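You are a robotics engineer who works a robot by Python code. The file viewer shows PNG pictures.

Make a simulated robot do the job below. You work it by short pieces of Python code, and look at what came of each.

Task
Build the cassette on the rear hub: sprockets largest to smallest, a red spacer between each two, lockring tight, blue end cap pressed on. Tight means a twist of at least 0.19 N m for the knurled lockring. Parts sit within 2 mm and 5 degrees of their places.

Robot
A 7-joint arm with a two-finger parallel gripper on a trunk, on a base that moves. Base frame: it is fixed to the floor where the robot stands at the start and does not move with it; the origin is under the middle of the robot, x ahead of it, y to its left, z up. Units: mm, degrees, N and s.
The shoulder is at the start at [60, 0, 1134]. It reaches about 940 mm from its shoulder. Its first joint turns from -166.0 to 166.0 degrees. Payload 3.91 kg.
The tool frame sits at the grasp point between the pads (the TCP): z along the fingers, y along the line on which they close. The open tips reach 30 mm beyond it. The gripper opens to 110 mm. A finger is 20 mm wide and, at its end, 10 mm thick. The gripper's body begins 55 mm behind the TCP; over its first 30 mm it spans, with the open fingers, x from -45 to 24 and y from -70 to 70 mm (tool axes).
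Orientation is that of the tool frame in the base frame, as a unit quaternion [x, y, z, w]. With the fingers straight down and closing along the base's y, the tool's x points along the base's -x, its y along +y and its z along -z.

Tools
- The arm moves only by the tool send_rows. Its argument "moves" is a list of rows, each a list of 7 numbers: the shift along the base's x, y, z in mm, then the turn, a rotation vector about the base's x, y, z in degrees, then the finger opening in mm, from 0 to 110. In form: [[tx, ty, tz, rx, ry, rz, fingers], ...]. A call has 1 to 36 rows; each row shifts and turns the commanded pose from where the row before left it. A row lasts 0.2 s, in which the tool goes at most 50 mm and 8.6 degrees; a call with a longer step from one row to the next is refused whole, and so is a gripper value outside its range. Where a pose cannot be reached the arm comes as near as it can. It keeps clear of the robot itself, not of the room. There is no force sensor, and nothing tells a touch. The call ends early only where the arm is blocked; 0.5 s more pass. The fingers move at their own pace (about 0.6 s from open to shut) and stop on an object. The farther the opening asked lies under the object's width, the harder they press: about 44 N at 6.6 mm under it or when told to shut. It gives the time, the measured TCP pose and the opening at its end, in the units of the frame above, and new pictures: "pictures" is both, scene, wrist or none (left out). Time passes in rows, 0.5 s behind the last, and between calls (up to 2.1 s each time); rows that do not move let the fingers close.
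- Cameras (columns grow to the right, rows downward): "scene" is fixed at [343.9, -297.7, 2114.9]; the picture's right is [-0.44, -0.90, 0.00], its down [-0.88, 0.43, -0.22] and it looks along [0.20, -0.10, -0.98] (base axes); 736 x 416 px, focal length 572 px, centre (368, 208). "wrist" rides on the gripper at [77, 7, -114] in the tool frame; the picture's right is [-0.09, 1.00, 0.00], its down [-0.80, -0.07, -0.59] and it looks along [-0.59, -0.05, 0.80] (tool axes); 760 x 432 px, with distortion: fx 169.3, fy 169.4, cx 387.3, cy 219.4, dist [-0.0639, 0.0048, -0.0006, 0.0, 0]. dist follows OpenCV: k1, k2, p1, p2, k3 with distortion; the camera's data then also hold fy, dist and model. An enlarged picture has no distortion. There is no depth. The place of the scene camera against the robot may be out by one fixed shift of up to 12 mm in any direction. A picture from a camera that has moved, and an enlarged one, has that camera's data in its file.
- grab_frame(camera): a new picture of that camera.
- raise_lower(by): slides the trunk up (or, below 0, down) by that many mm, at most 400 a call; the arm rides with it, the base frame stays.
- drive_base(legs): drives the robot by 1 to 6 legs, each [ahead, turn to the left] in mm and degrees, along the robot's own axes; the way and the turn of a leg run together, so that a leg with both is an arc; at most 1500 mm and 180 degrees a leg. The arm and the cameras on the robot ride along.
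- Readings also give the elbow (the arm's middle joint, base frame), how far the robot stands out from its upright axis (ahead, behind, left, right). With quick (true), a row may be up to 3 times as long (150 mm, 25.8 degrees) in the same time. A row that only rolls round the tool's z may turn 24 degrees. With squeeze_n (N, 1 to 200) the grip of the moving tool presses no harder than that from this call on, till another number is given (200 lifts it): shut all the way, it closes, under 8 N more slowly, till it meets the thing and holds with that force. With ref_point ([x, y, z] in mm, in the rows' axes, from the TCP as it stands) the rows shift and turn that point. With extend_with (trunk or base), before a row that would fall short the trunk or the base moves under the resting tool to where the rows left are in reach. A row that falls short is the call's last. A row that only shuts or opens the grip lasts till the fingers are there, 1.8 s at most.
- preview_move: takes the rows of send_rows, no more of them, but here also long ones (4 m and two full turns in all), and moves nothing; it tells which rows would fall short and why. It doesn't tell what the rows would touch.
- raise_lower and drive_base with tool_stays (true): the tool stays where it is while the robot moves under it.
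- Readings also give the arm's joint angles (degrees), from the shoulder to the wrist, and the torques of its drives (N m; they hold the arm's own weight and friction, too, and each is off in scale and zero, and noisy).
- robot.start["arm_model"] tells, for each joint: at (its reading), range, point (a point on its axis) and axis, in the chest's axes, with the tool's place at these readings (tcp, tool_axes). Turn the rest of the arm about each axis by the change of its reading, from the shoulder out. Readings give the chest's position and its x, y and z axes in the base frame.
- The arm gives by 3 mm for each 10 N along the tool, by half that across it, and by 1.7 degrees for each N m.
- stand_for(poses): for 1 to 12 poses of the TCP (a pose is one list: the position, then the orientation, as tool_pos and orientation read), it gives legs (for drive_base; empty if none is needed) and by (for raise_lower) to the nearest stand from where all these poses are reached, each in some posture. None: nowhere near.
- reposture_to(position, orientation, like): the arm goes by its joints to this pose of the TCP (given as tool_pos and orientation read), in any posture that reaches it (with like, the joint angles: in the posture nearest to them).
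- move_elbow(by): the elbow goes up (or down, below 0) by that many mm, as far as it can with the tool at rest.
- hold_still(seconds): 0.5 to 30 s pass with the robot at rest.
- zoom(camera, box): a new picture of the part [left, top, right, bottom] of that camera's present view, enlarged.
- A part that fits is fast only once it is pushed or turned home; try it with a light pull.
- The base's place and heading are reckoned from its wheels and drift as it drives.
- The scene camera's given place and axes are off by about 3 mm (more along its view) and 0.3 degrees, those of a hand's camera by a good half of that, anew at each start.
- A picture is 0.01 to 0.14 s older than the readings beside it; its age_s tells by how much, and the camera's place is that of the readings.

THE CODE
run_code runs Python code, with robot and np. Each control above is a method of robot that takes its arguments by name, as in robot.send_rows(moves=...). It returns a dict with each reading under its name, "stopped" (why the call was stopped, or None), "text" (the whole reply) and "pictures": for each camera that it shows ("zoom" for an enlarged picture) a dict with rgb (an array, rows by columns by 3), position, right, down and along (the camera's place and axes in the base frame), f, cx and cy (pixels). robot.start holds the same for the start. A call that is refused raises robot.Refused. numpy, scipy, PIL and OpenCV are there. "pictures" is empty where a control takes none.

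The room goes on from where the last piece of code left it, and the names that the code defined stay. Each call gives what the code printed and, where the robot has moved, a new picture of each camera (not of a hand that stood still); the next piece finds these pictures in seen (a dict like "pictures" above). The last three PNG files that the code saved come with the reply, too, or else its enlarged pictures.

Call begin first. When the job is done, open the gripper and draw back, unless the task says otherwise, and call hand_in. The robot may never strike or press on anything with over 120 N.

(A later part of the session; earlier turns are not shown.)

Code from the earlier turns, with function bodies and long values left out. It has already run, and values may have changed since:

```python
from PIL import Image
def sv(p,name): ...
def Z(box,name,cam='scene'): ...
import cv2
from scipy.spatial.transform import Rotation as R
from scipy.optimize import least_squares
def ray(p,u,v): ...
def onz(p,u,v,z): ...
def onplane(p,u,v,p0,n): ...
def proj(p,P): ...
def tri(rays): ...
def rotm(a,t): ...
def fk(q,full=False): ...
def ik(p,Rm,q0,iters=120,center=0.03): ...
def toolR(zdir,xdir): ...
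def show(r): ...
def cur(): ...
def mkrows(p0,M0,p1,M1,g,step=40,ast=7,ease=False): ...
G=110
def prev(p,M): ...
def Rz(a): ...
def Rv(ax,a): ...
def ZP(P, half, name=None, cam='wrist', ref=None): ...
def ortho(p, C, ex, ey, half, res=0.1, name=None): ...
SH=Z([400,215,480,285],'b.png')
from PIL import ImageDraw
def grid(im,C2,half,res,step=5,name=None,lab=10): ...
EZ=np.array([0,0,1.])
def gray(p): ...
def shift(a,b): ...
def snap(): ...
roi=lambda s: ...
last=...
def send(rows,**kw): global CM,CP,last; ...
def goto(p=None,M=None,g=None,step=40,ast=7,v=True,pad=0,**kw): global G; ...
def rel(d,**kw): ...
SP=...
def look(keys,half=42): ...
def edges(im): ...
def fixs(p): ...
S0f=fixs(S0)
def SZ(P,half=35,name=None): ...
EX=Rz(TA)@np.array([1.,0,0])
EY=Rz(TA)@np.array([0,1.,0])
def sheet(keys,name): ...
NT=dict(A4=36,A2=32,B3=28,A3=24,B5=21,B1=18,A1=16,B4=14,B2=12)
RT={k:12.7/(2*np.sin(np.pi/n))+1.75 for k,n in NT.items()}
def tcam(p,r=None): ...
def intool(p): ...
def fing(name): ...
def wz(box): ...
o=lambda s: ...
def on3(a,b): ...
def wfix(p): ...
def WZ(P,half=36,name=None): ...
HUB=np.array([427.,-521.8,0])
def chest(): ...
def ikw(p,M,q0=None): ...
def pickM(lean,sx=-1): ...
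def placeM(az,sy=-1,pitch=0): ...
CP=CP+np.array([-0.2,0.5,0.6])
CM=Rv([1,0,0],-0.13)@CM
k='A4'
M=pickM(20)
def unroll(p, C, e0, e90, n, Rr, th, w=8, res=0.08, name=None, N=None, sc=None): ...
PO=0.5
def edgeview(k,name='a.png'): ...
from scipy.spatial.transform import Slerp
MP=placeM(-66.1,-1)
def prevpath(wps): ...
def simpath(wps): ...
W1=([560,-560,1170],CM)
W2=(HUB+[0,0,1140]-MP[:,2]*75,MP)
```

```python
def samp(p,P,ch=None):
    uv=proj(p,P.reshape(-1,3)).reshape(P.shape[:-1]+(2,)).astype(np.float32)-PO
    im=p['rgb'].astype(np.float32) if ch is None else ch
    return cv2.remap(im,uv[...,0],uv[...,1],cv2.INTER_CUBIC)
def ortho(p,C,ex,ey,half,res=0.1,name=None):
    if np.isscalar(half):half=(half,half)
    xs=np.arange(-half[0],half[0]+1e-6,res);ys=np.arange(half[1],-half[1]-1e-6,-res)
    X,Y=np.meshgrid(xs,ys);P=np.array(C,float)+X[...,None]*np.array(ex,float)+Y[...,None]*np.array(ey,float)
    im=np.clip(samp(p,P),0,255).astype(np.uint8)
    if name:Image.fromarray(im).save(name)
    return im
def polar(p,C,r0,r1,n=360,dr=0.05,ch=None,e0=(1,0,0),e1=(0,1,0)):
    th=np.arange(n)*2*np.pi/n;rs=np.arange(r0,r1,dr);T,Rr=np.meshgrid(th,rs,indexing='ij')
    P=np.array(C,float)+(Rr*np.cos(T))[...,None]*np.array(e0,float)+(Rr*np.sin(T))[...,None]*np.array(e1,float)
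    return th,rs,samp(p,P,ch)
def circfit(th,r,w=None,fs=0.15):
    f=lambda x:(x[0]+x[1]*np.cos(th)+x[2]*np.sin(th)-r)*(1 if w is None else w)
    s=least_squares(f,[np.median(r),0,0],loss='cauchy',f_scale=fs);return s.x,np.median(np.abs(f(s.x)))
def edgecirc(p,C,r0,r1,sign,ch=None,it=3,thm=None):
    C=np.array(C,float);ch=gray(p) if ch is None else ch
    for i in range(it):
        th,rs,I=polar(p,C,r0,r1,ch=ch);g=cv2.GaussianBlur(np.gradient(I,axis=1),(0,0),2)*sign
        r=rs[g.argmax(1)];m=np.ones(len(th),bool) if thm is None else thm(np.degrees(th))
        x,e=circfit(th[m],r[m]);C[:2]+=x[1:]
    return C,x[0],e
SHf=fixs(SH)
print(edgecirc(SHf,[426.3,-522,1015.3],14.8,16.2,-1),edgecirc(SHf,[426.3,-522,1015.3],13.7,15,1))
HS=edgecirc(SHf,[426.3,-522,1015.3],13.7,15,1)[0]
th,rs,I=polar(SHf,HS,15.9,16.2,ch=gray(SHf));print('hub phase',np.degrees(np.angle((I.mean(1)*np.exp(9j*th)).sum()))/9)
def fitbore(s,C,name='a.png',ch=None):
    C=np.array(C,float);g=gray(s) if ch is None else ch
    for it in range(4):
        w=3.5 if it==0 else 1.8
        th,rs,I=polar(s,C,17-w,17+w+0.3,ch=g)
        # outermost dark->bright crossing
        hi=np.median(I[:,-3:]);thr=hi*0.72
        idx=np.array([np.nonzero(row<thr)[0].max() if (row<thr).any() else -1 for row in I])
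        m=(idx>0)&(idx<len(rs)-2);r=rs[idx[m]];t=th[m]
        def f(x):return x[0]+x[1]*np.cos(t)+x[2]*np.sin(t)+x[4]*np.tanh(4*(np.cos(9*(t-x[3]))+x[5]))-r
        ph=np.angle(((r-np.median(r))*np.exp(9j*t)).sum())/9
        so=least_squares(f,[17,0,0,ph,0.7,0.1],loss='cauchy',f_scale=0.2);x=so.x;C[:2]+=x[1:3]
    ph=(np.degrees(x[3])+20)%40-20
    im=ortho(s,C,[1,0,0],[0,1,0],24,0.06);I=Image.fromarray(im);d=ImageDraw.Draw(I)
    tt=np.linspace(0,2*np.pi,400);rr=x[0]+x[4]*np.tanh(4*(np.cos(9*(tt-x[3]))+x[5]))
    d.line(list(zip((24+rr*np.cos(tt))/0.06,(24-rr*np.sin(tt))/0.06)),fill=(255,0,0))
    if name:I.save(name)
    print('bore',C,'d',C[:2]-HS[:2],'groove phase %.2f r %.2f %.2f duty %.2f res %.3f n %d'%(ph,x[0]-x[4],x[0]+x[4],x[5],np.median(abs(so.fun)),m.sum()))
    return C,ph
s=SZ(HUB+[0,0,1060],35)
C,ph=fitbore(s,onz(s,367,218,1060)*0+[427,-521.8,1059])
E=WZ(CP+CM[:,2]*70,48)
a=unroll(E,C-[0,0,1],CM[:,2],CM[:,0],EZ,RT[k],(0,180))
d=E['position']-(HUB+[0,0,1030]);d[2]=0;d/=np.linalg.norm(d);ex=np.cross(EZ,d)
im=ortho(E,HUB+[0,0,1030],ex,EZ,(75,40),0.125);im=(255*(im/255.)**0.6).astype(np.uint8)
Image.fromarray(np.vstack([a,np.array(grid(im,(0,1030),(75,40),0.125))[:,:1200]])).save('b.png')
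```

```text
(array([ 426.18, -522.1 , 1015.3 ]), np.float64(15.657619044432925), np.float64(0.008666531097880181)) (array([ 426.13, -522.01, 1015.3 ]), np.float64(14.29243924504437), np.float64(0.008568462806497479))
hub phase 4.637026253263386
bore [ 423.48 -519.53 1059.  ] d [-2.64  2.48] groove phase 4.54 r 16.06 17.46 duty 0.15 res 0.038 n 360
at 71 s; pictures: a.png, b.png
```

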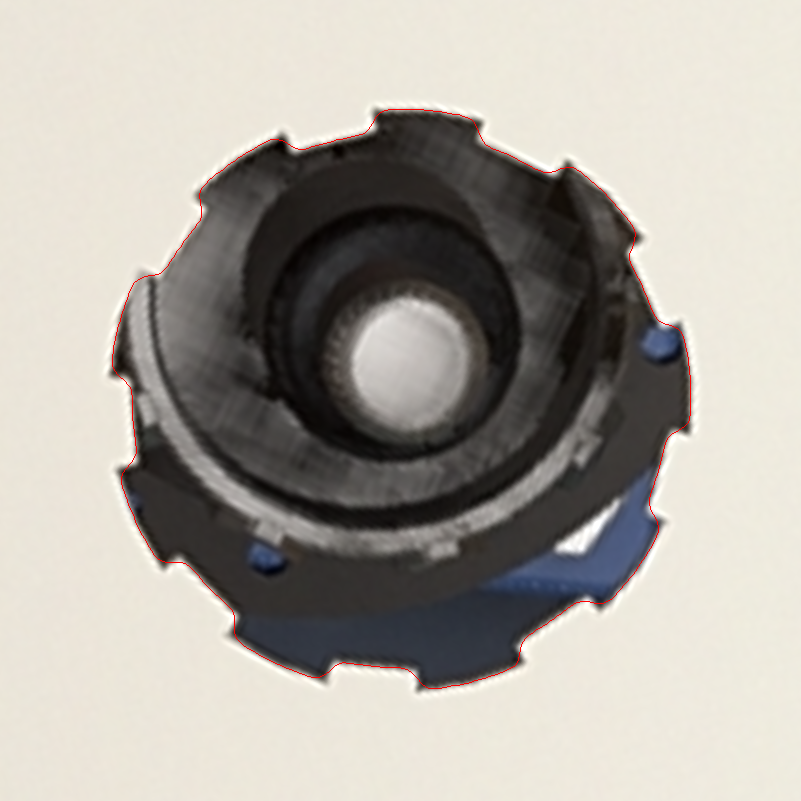

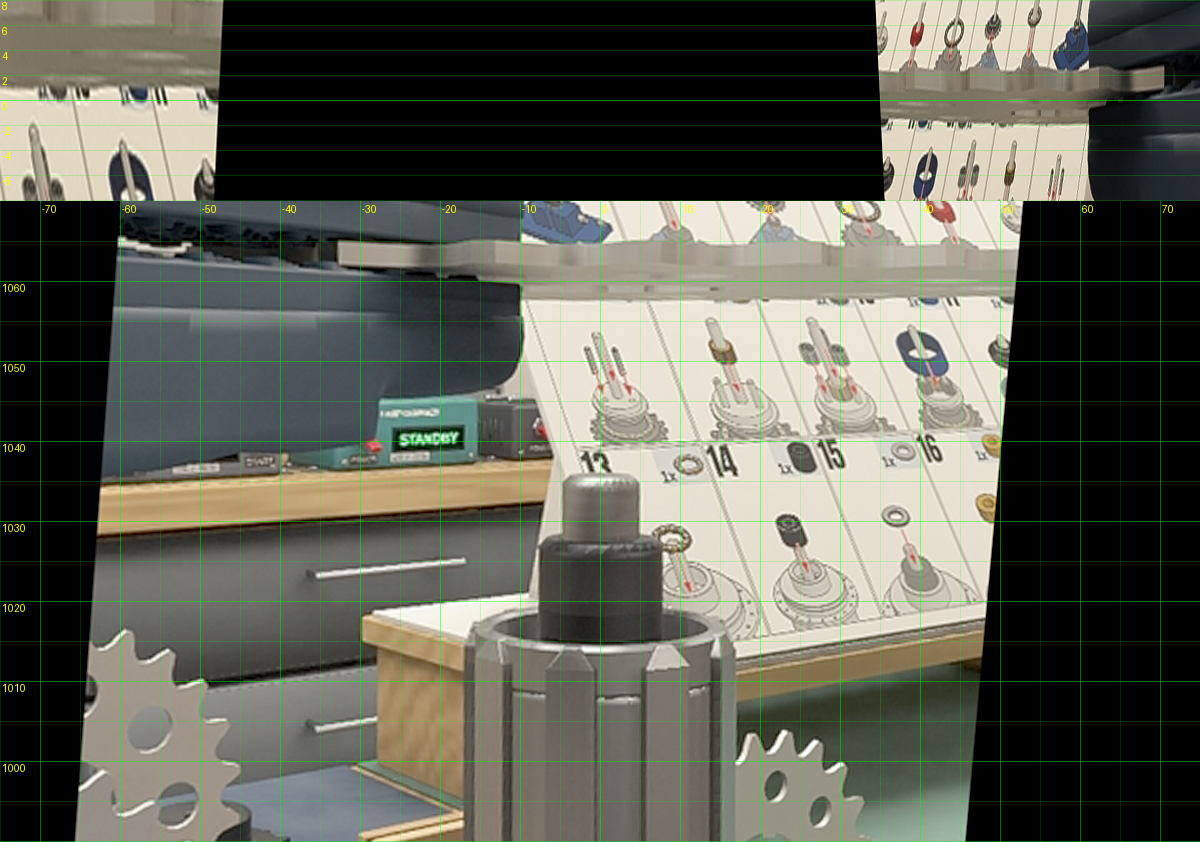

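```python
HPH=4.4
def servo(n=4,tol=0.3,dz=0.0,C0=None):
    global C
    for i in range(n):
        s=SZ(HUB+[0,0,CP[2]],35)
        C,ph=fitbore(s,[HS[0],HS[1],CP[2]+dz] if (C0 is None or i>0) else C0)
        d=HS[:2]-C[:2];da=HPH-ph
        if np.linalg.norm(d)<tol and abs(da)<0.7:return s
        if i==n-1:return s
        Rr=Rz(da if abs(da)>0.4 else 0);p=C+Rr@(CP-C)+np.r_[d,0];p[2]=CP[2]
        goto(p,Rr@CM,v=False,pad=1)
rel([2.64,-2.48,-39],step=10,pad=1)
s=servo();print(last['joint torques'])
def sideview(name='b.png',zc=1005,half=(60,35)):
    E=WZ(HUB+[0,0,zc],48)
    d=E['position']-(HUB+[0,0,zc]);d[2]=0;d/=np.linalg.norm(d);ex=np.cross(EZ,d)
    im=ortho(E,HUB+[0,0,zc],ex,EZ,half,0.1);im=(255*(im/255.)**0.6).astype(np.uint8)
    grid(im,(0,zc),half,0.1,name=name);return E
sideview();
```

```text
at [ 399.2 -455.8 1021.3] err [-0.05 -0.09  0.3 ] ang [-0.27  0.11 -0.06] g 1.7 q [-16.4, 46.4, 12.7, 138.8, -91.0, 99.5, 94.2] t 71.8
bore [ 425.67 -522.42 1021.  ] d [-0.46 -0.41] groove phase 4.57 r 15.99 17.45 duty 0.19 res 0.053 n 339
bore [ 425.33 -522.34 1021.  ] d [-0.8  -0.33] groove phase 4.58 r 15.98 17.44 duty 0.19 res 0.063 n 344
bore [ 426.69 -522.17 1021.  ] d [ 0.56 -0.15] groove phase 4.47 r 15.94 17.43 duty 0.20 res 0.079 n 336
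bore [ 426.78 -521.56 1021.  ] d [0.65 0.45] groove phase 4.55 r 16.01 17.43 duty 0.21 res 0.054 n 341
[0.32, -16.62, 0.54, -0.99, 0.09, 1.65, 0.03]
at 73 s; pictures: scene, wrist, a.png, b.png
```

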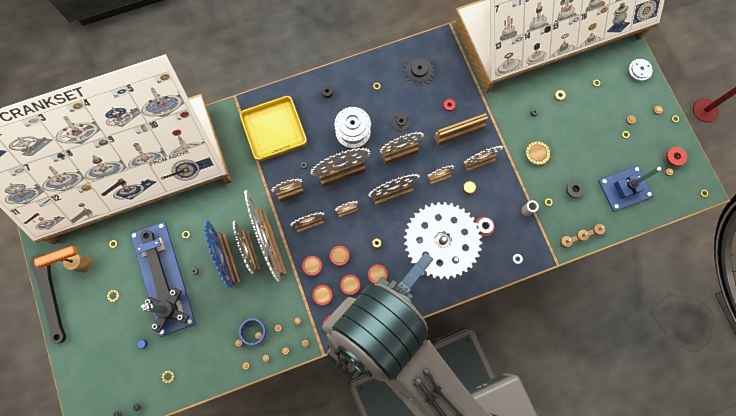

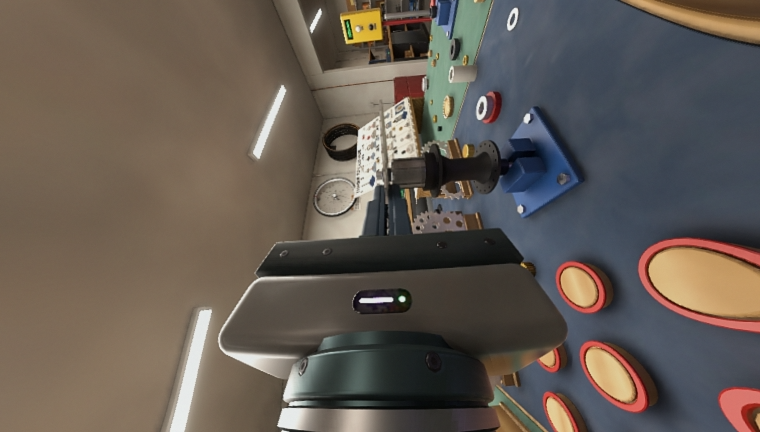

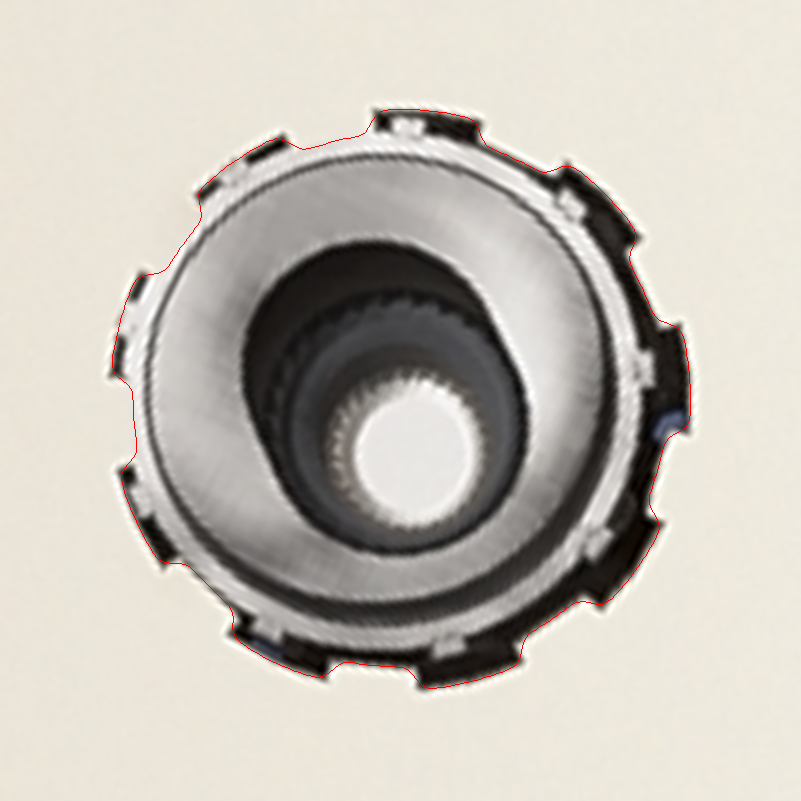

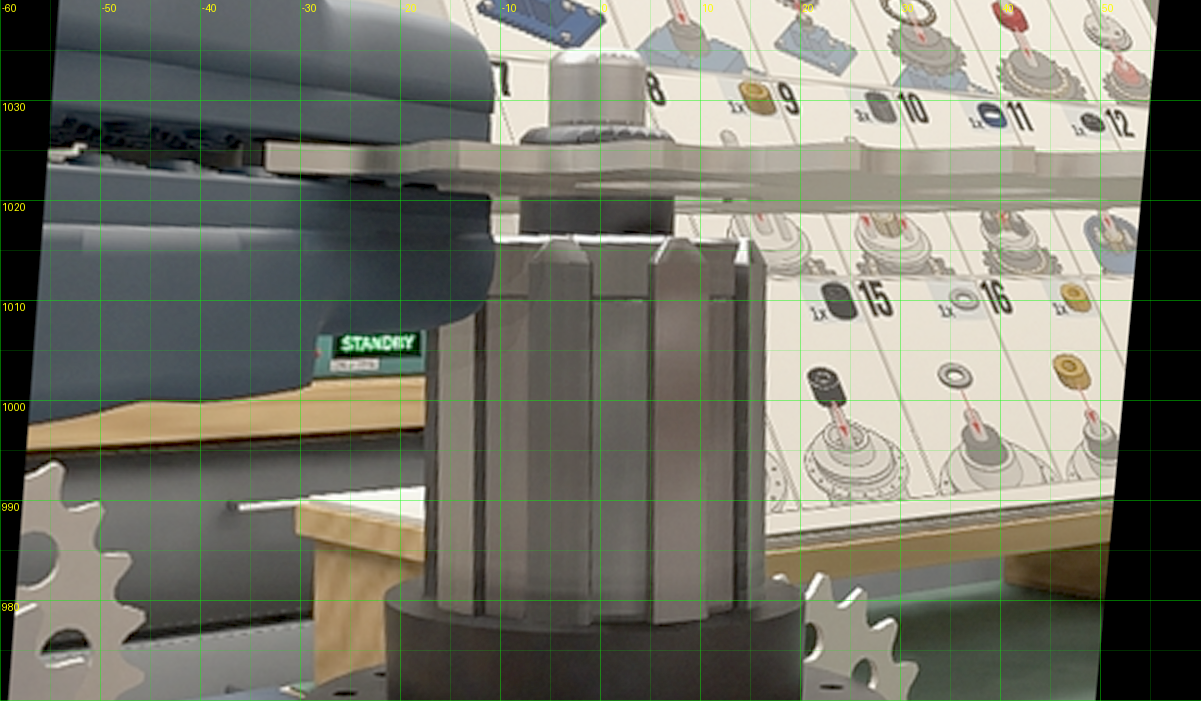

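```python
def tq():return np.array(last['joint torques'])
def descend(z1,step=1.0,lim=0.7,t0=None,j=5):
    t0=tq() if t0 is None else t0
    while CP[2]>z1+1e-6:
        rel([0,0,-min(step,CP[2]-z1)],v=False)
        dt=tq()-t0;print('z %.1f'%CP[2],cur()[0]-CP,dt)
        if abs(dt[j])>lim:return False
    return True
T0=tq();rel([-0.1,-0.25,-2],v=False)
ok=descend(1009,t0=T0);print(ok)
s=SZ(HUB+[0,0,CP[2]],35,'a.png');sideview();
```

```text
z 1018.0 [-0.55  0.78 -1.1 ] [ 0.73  0.23 -0.23  0.51 -0.04 -0.13  0.  ]
z 1017.0 [ 0.05 -0.52  0.7 ] [-0.6   0.16  0.   -0.04 -0.01  0.   -0.02]
z 1016.0 [ 0.15 -0.42  1.6 ] [-0.79  0.7  -0.24 -0.14  0.03 -0.18 -0.03]
z 1015.0 [ 0.75 -0.02  1.4 ] [-0.49  0.91  0.52 -0.19 -0.12 -0.92  0.05]
False
at 76 s; pictures: scene, wrist, a.png, b.png
```

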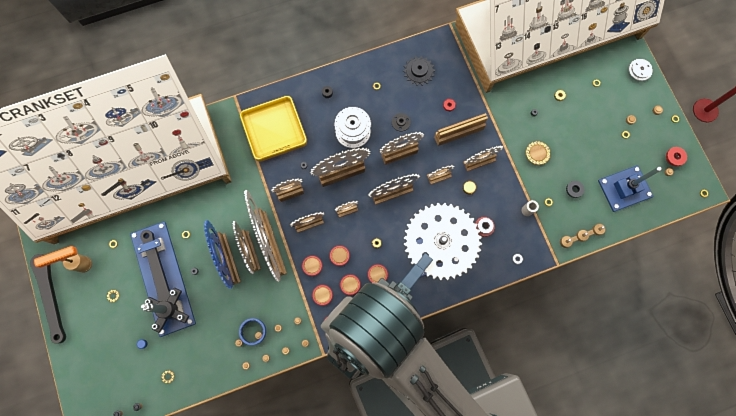

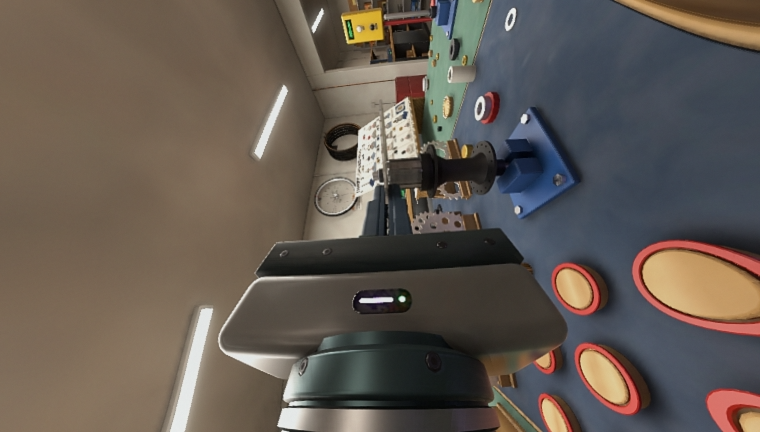

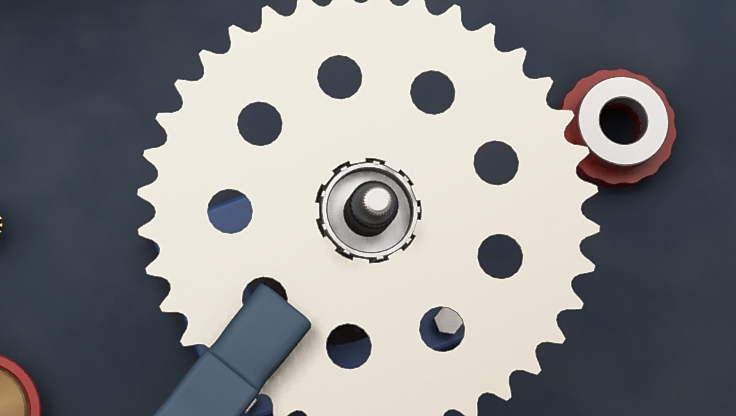

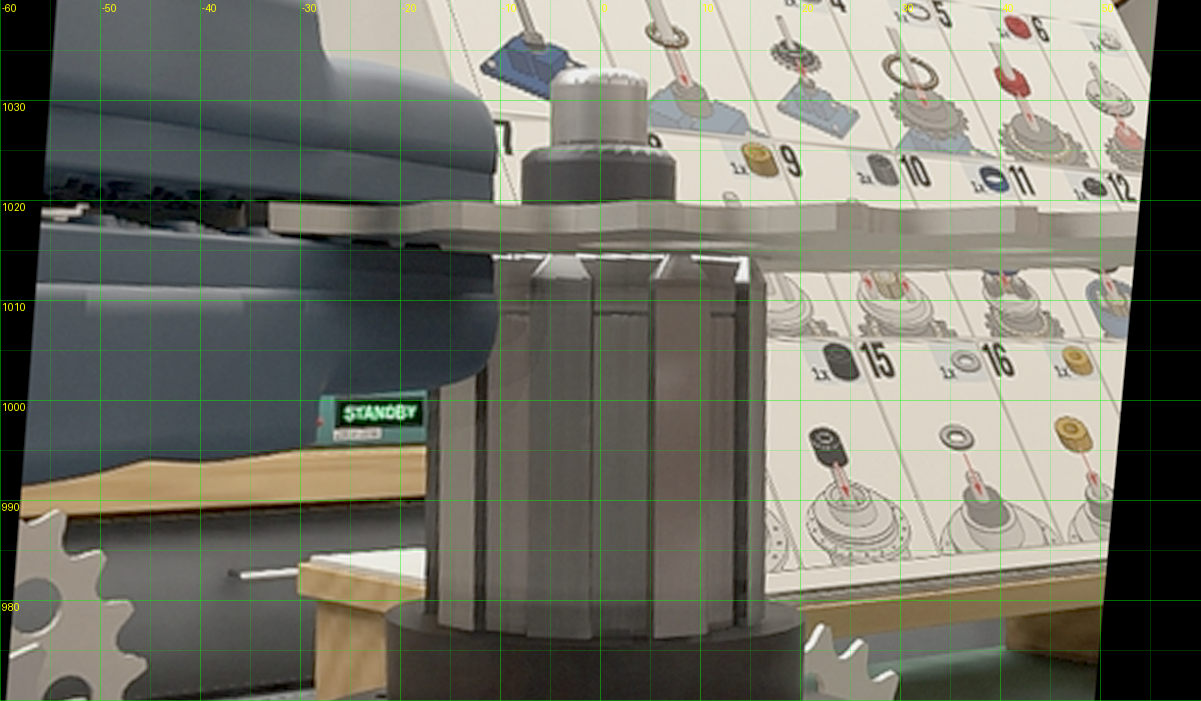

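```python
def fitouter(s,C,k,az):
    # centre from the tooth outline, leaving out the sector under the finger
    C=np.array(C,float);g=gray(s);N=NT[k]
    for it in range(3):
        th,rs,I=polar(s,C,RT[k]-8,RT[k]+3,n=1440,ch=g)
        hi=np.median(I[:,:3]);thr=hi*0.7
        idx=np.array([np.nonzero(row<thr)[0].min() if (row<thr).any() else -1 for row in I])
        da=np.abs((np.degrees(th)-(az+180)+180)%360-180)
        m=(idx>0)&(I[:,-1]>1)&(da>np.degrees(np.arcsin(min(1,13/(RT[k]-6))))+4)
        t=th[m];r=rs[idx[m]]
        A=np.c_[np.ones_like(t),np.cos(t),np.sin(t),np.c_[[f(j*N*t) for j in (1,2,3) for f in (np.cos,np.sin)]].T]
        so=least_squares(lambda x:A@x-r,np.linalg.lstsq(A,r,rcond=None)[0],loss='cauchy',f_scale=0.2);C[:2]+=so.x[1:3]
    print('outer',C,'d',C[:2]-HS[:2],'r',so.x[0].round(2),'res',np.median(abs(so.fun)).round(3),m.sum())
    return C
Cb,ph=fitbore(s,[HS[0],HS[1],1017.2]);fitouter(s,Cb,k,-66.1)
```

```text
bore [ 426.1  -521.12 1017.2 ] d [-0.03  0.89] groove phase 4.46 r 16.08 17.45 duty 0.16 res 0.047 n 349
outer [ 426.14 -521.15 1017.2 ] d [0.02 0.86] r 72.22 res 0.075 908
at 76 s; pictures: a.png
```

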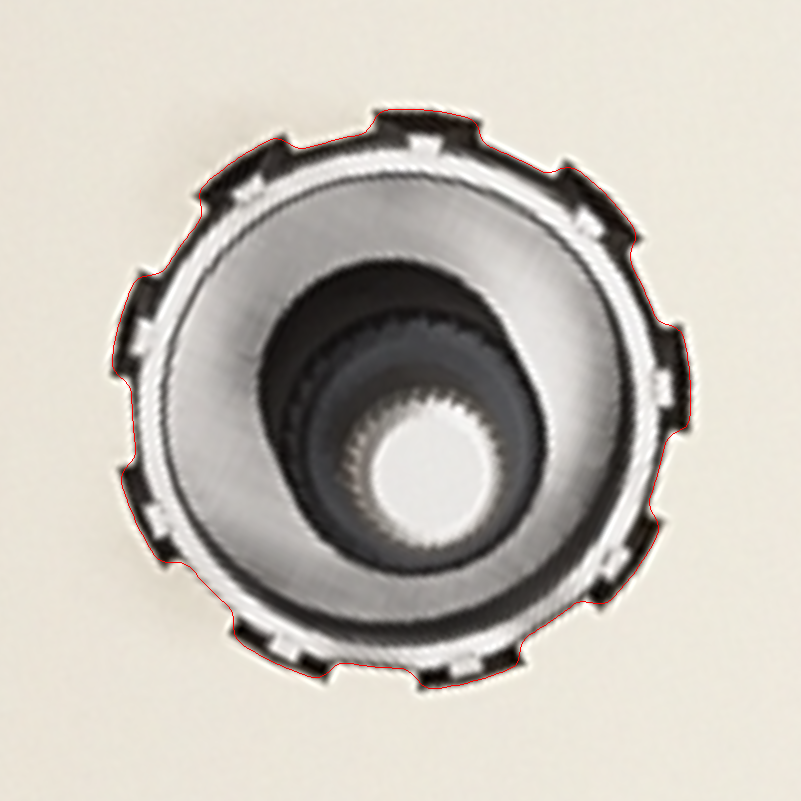

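```python
rel([0,-0.8,0],v=False);print(tq()-T0)
if abs((tq()-T0)[5])>0.5:
    s=SZ(HUB+[0,0,CP[2]],35);fitbore(s,[HS[0],HS[1],1017.2])
else:
    print(descend(1006,t0=T0,step=1.5));sideview()
```

```text
[-0.08  2.1  -0.05  0.71  0.14 -1.26  0.  ]
bore [ 426.09 -521.11 1017.2 ] d [-0.04  0.9 ] groove phase 4.47 r 16.08 17.46 duty 0.16 res 0.042 n 348
at 76 s; pictures: scene, wrist, a.png
```

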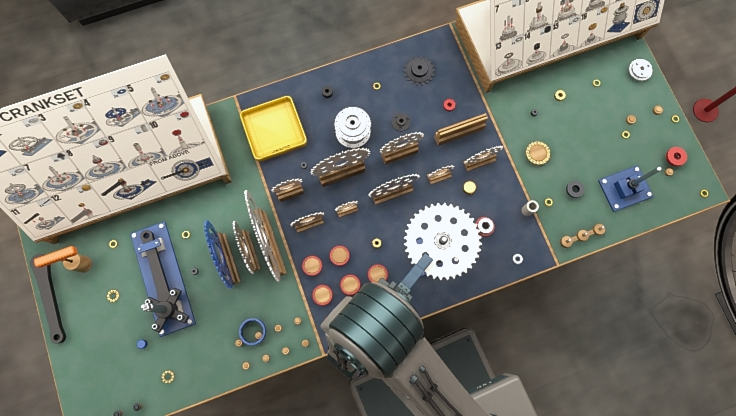

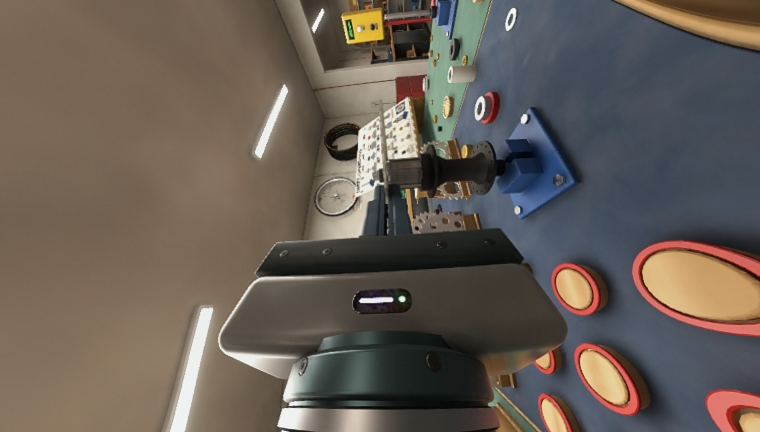

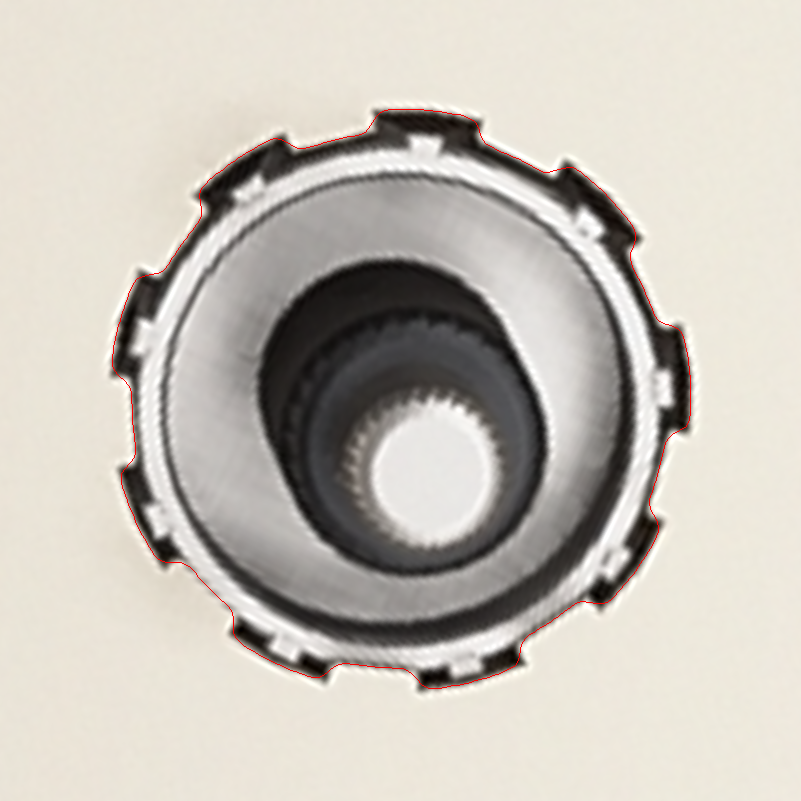

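```python
def measure(zt,name='a.png'):
    s=SZ(HUB+[0,0,CP[2]],35);return fitbore(s,[HS[0],HS[1],zt],name)
def thread(zh=1017.5,zin=1011,tries=5):
    for t in range(tries):
        goto([CP[0],CP[1],zh],v=False,pad=1)
        for i in range(5):
            C,ph=measure(zh+0.5);d=HS[:2]-C[:2]
            if np.linalg.norm(d)<0.35:break
            rel(np.r_[d*0.7,0],v=False,pad=1)
        t0=T0
        if descend(zin,step=1.5,t0=t0):return True
        measure(1017.2)
    return False
print(thread());sideview();
```

```text
bore [ 426.35 -522.59 1018.  ] d [ 0.22 -0.58] groove phase 4.46 r 16.01 17.43 duty 0.21 res 0.035 n 330
bore [ 426.07 -521.17 1018.  ] d [-0.06  0.84] groove phase 4.52 r 16.05 17.43 duty 0.16 res 0.034 n 355
bore [ 426.06 -521.48 1018.  ] d [-0.07  0.54] groove phase 4.57 r 16.06 17.43 duty 0.16 res 0.027 n 360
bore [ 425.82 -521.94 1018.  ] d [-0.31  0.08] groove phase 4.45 r 16.05 17.42 duty 0.16 res 0.034 n 352
z 1016.0 [ 0.62  0.74 -0.5 ] [ 0.76 -0.46  0.24  0.41  0.28 -0.2  -0.07]
z 1014.5 [ 0.22  0.54 -1.4 ] [ 0.31  0.59 -0.32  0.6   0.79 -0.36 -0.1 ]
z 1013.0 [-0.68  1.14 -0.4 ] [ 1.07  0.39 -0.08  0.79  0.65 -0.36 -0.08]
z 1011.5 [-0.78  1.64 -1.8 ] [ 0.97  0.55 -0.8   0.6   0.6  -0.28 -0.03]
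z 1011.0 [-0.78  1.64 -1.8 ] [ 0.85  0.39 -0.42  0.79  0.68 -0.36 -0.07]
True
at 81 s; pictures: scene, wrist, a.png, b.png
```

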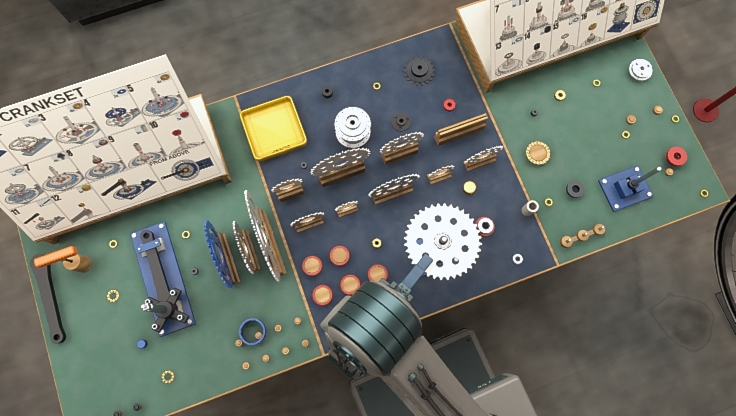

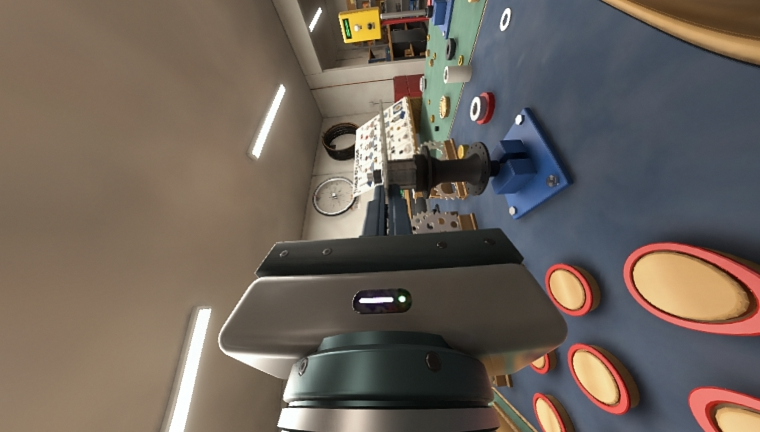

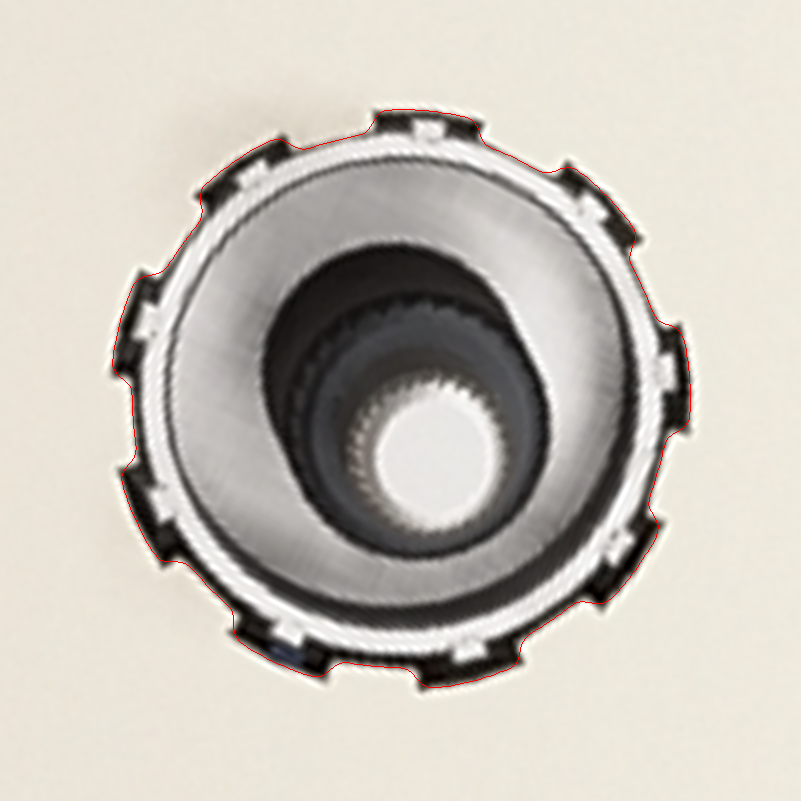

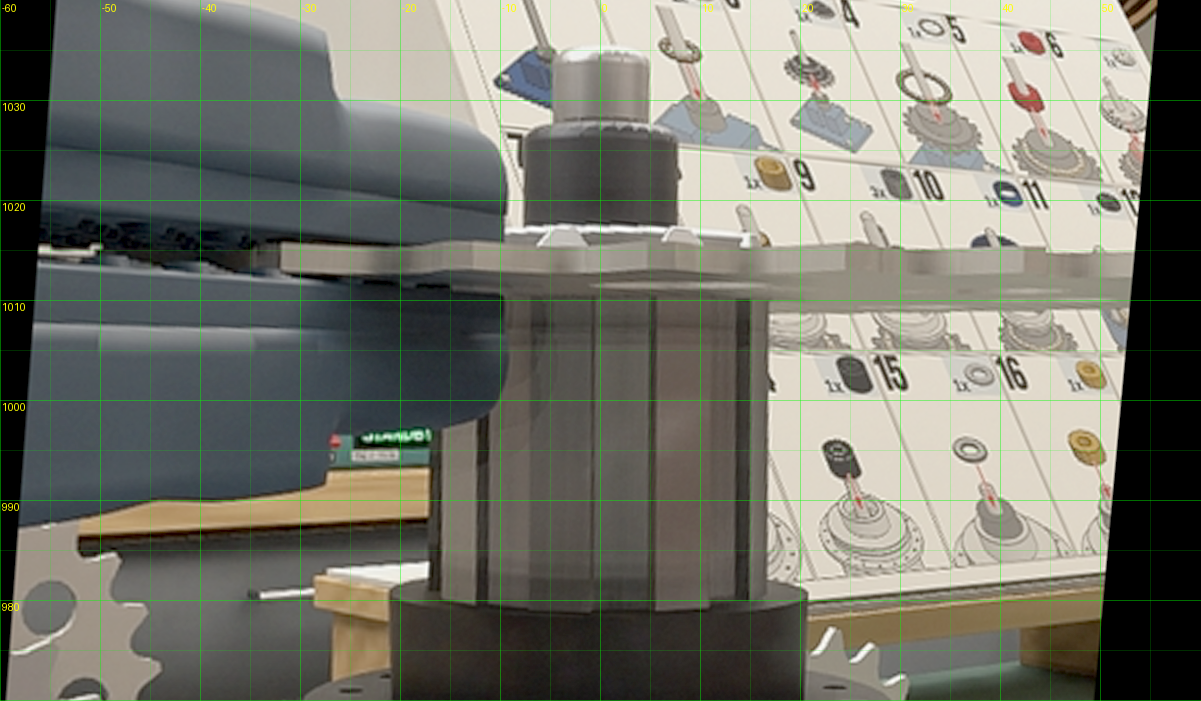

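```python
SIG=np.array([0.5,0.8,0.5,0.5,0.07,0.07,0.05])
def force(t0,P=None):
    c,A=chest();t,M_,pts,axs=fk(np.array(last['joint angles']),True)
    P=np.array([HUB[0],HUB[1],CP[2]]) if P is None else P
    Pc=A.T@(P-c);J=np.cross(axs,Pc-pts)/1000
    F=np.linalg.lstsq(-J/SIG[:,None],(tq()-t0)/SIG,rcond=None)[0];return A@F
print(force(T0))
def slide(z1,step=2.0,lim=4.0,t0=None,gain=0.12,P=None):
    t0=T0 if t0 is None else t0
    while CP[2]>z1+1e-6:
        F=force(t0,P);d=np.clip(F[:2]*gain,-0.5,0.5)
        rel([d[0],d[1],-min(step,CP[2]-z1)],v=False)
        F=force(t0,P);print('z %.1f'%CP[2],cur()[0]-CP,'F',F)
        if F[2]>lim:return False
    return True
print(slide(1000,1.5),slide(980.5,2.5));sideview(zc=995);
```

```text
[2.22 1.41 1.03]
z 1009.5 [-1.25  0.77 -1.4 ] F [1.44 1.27 0.66]
z 1008.0 [-0.52  0.01 -0.1 ] F [0.75 0.01 0.29]
z 1006.5 [ 0.99 -0.09  0.4 ] F [ 0.52 -0.39  0.04]
z 1005.0 [-0.48  1.26 -0.6 ] F [0.59 1.16 0.6 ]
z 1003.5 [-0.75  0.32 -0.5 ] F [ 0.49 -0.25  0.1 ]
z 1002.0 [ 0.09  0.35 -0.6 ] F [ 0.36 -0.52 -0.04]
z 1000.5 [-0.65  0.61 -0.6 ] F [-0.27  1.37  0.7 ]
z 1000.0 [-0.72  0.45 -0.8 ] F [ 0.54 -0.22  0.02]
z 997.5 [-0.88  0.88  0.  ] F [ 0.39 -0.12  0.22]
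z 995.0 [-0.73  0.29  0.1 ] F [ 0.71 -0.85 -0.05]
z 992.5 [-0.71  0.89 -0.6 ] F [-1.7   0.78  0.64]
z 990.0 [-2.01  0.3   0.4 ] F [ 0.38 -0.6   0.07]
z 987.5 [-0.25  0.67 -0.9 ] F [-1.65  0.47  0.77]
z 985.0 [-0.66 -0.89  0.1 ] F [ 1.25  0.2  -0.24]
z 982.5 [-0.61  0.19 -0.1 ] F [0.04 0.53 0.07]
z 980.5 [-0.51  0.03  1.5 ] F [ 0.52 -0.33 -0.32]
True True
at 89 s; pictures: scene, wrist, b.png
```

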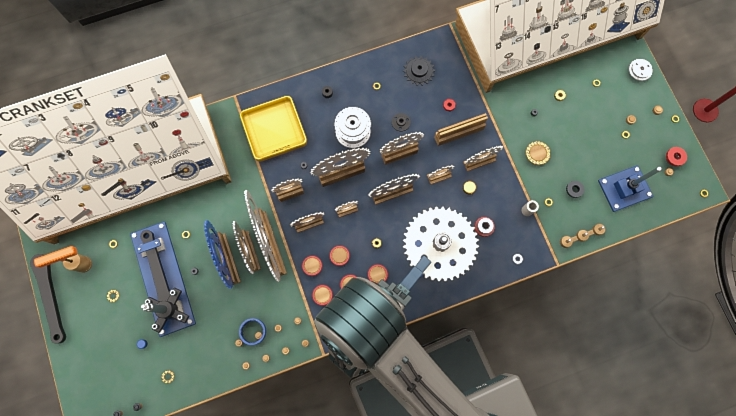

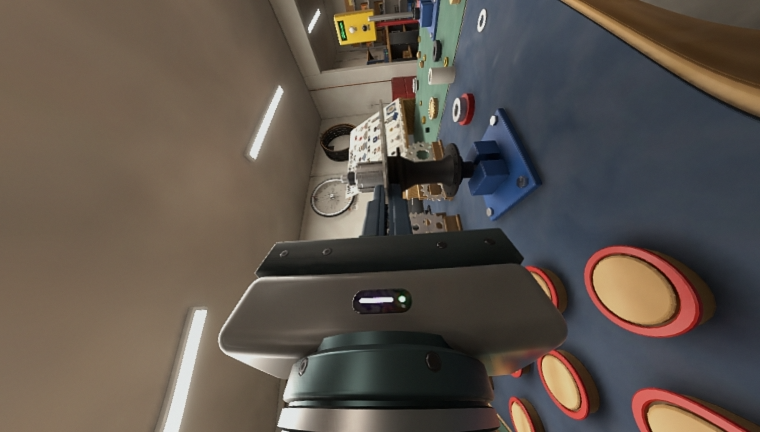

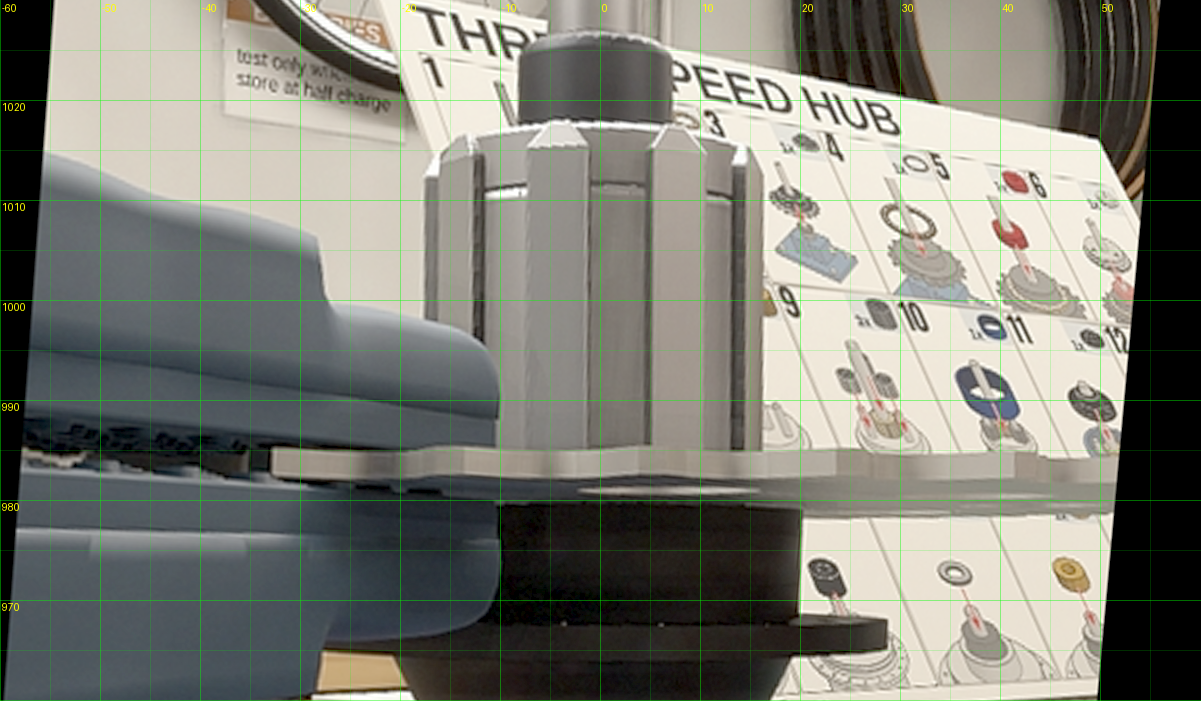

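```python
print(slide(979.5,0.5,lim=2))
goto(g=12,pad=2)
goto(CP-CM[:,2]*45,step=15,pad=1)
sideview('a.png',zc=995)
PG=dict(zip(range(1,9),[onz(S0f,u,v,866) for u,v in [(312,265.5),(339.5,255.5),(322,295),(349.5,284.5),(377,274),(333,325),(361,314.5),(388.5,304)]]))
print(PG)
pg=Z([560,230,740,345],'b.png','wrist')
Image.fromarray(np.rot90(pg['rgb'],-1)).resize((868,1520),Image.BICUBIC).save('b.png')
```

```text
z 980.0 [-0.58  0.07  1.7 ] F [ 1.16 -1.29  0.83]
z 979.5 [-0.71  0.22  2.  ] F [ 0.9  -0.02  3.96]
False
at [ 398.9 -456.7  979.9] err [-1.81 -0.58  0.4 ] ang [-0.1   0.06  0.02] g 11.4 q [-18.6, 53.6, 9.9, 135.9, -91.1, 98.3, 98.8] t 91.3
at [ 382.2 -415.7  980.7] err [-0.28 -0.72  1.2 ] ang [-0.1   0.06  0.02] g 11.4 q [-26.0, 53.8, 10.6, 135.2, -83.4, 97.7, 99.3] t 92.5
{1: array([ 516.81, -266.98,  866.  ]), 2: array([ 510.36, -330.58,  866.  ]), 3: array([ 449.13, -259.66,  866.  ]), 4: array([ 443.47, -322.97,  866.  ]), 5: array([ 437.77, -386.8 ,  866.  ]), 6: array([ 381.08, -253.97,  866.  ]), 7: array([ 374.75, -317.51,  866.  ]), 8: array([ 368.83, -380.59,  866.  ])}
at 93 s; pictures: scene, wrist, a.png, b.png
```

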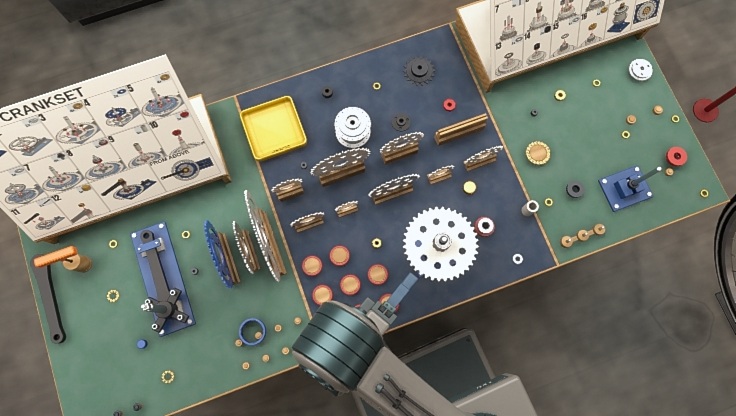

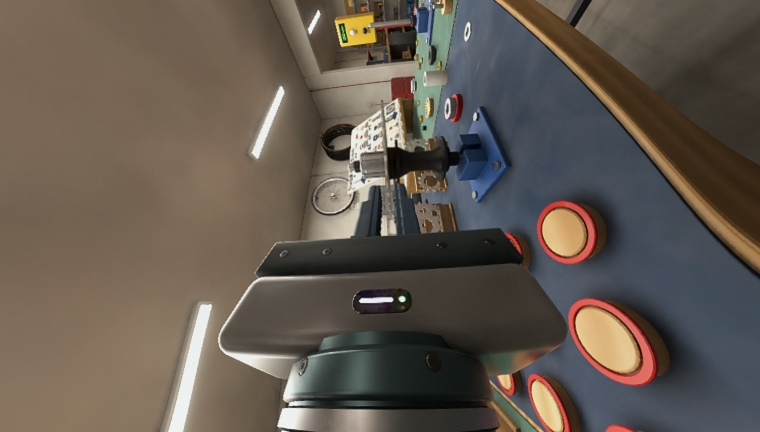

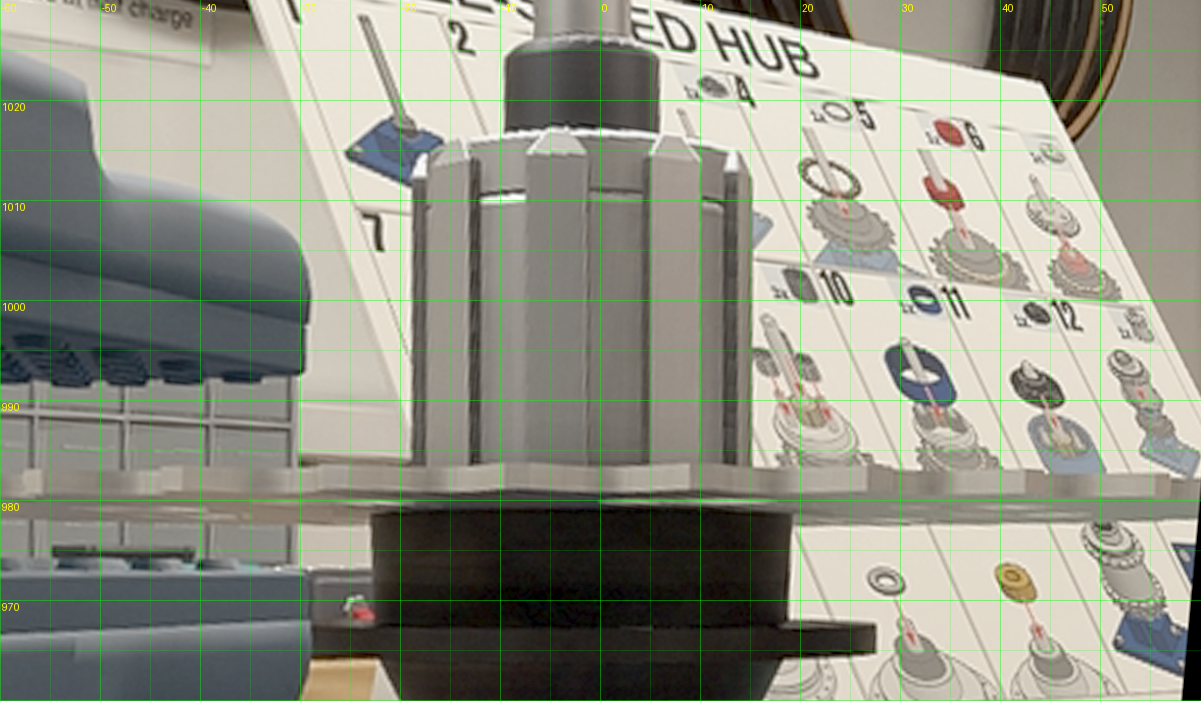

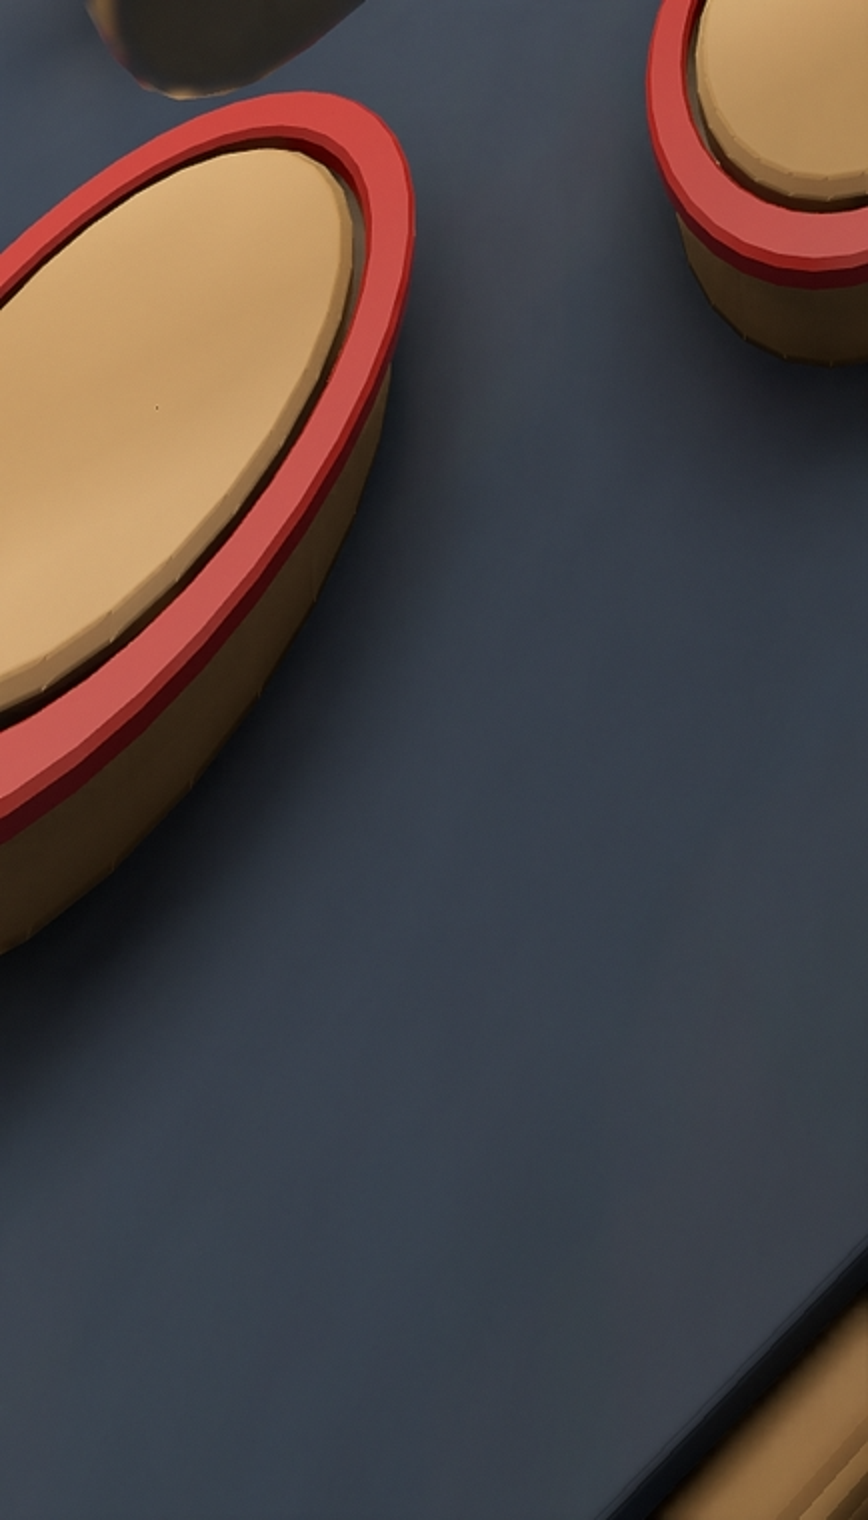

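```python
def redness(p):
    f=p['rgb'].astype(np.float32)+4;return (f[...,0]-f[...,1])/(f[...,0]+f[...,1])
def ringpts(p,C,Ro,w=3.0,thm=None,t=2.4):
    # outer silhouette points of a red ring: rays and whether each belongs to the lower edge
    th,rs,I=polar(p,C,Ro-w,Ro+w+2,n=180,ch=redness(p));I=cv2.GaussianBlur(I,(5,1),0)
    out=[];v=p['position']-C;va=np.arctan2(v[1],v[0])
    for a,row in zip(th,I):
        ii=np.nonzero(row>0.33)[0]
        if len(ii)<10 or ii.max()>=len(rs)-3:continue
        if thm is not None and not thm(np.degrees(a)):continue
        r=rs[ii.max()];P=np.array(C)+[r*np.cos(a),r*np.sin(a),0]
        near=np.cos(a-va)*np.linalg.norm(v[:2])>Ro
        out.append(np.r_[p['position'],P-p['position'],near])
    return np.array(out)
def ringres(o,C,Ro,t):
    z=C[2]-t*o[:,6];P=o[:,:3]+o[:,3:6]*((z-o[:,2])/o[:,5])[:,None]
    return np.hypot(P[:,0]-C[0],P[:,1]-C[1])-Ro
S8=SZ(PG[8]+[60,60,0],45,'a.png');W8=WZ(PG[8],45,'b.png')
for j in (2,4,5):
    o=ringpts(S8,PG[j],21);so=least_squares(lambda x:ringres(o,[x[0],x[1],866],x[2],2.4),[*PG[j][:2],21],loss='cauchy',f_scale=0.2);print(j,so.x,len(o),np.median(abs(so.fun)))
o=ringpts(W8,PG[8],21,4);so=least_squares(lambda x:ringres(o,[x[0],x[1],866],x[2],x[3]),[*PG[8][:2],21,2.4],loss='cauchy',f_scale=0.2);print(so.x,len(o),np.median(abs(so.fun)),W8['position'])
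```

```text
2 [ 510.06 -330.85   21.63] 180 0.042008154060908964
4 [ 442.24 -324.32   21.68] 180 0.029405810706991886
5 [ 436.   -388.17   21.65] 180 0.051414125791783505
[ 370.38 -382.41   20.28    1.58] 180 0.025144460428494497 [ 268.31 -342.96  973.2 ]
at 93 s; pictures: a.png, b.png
```

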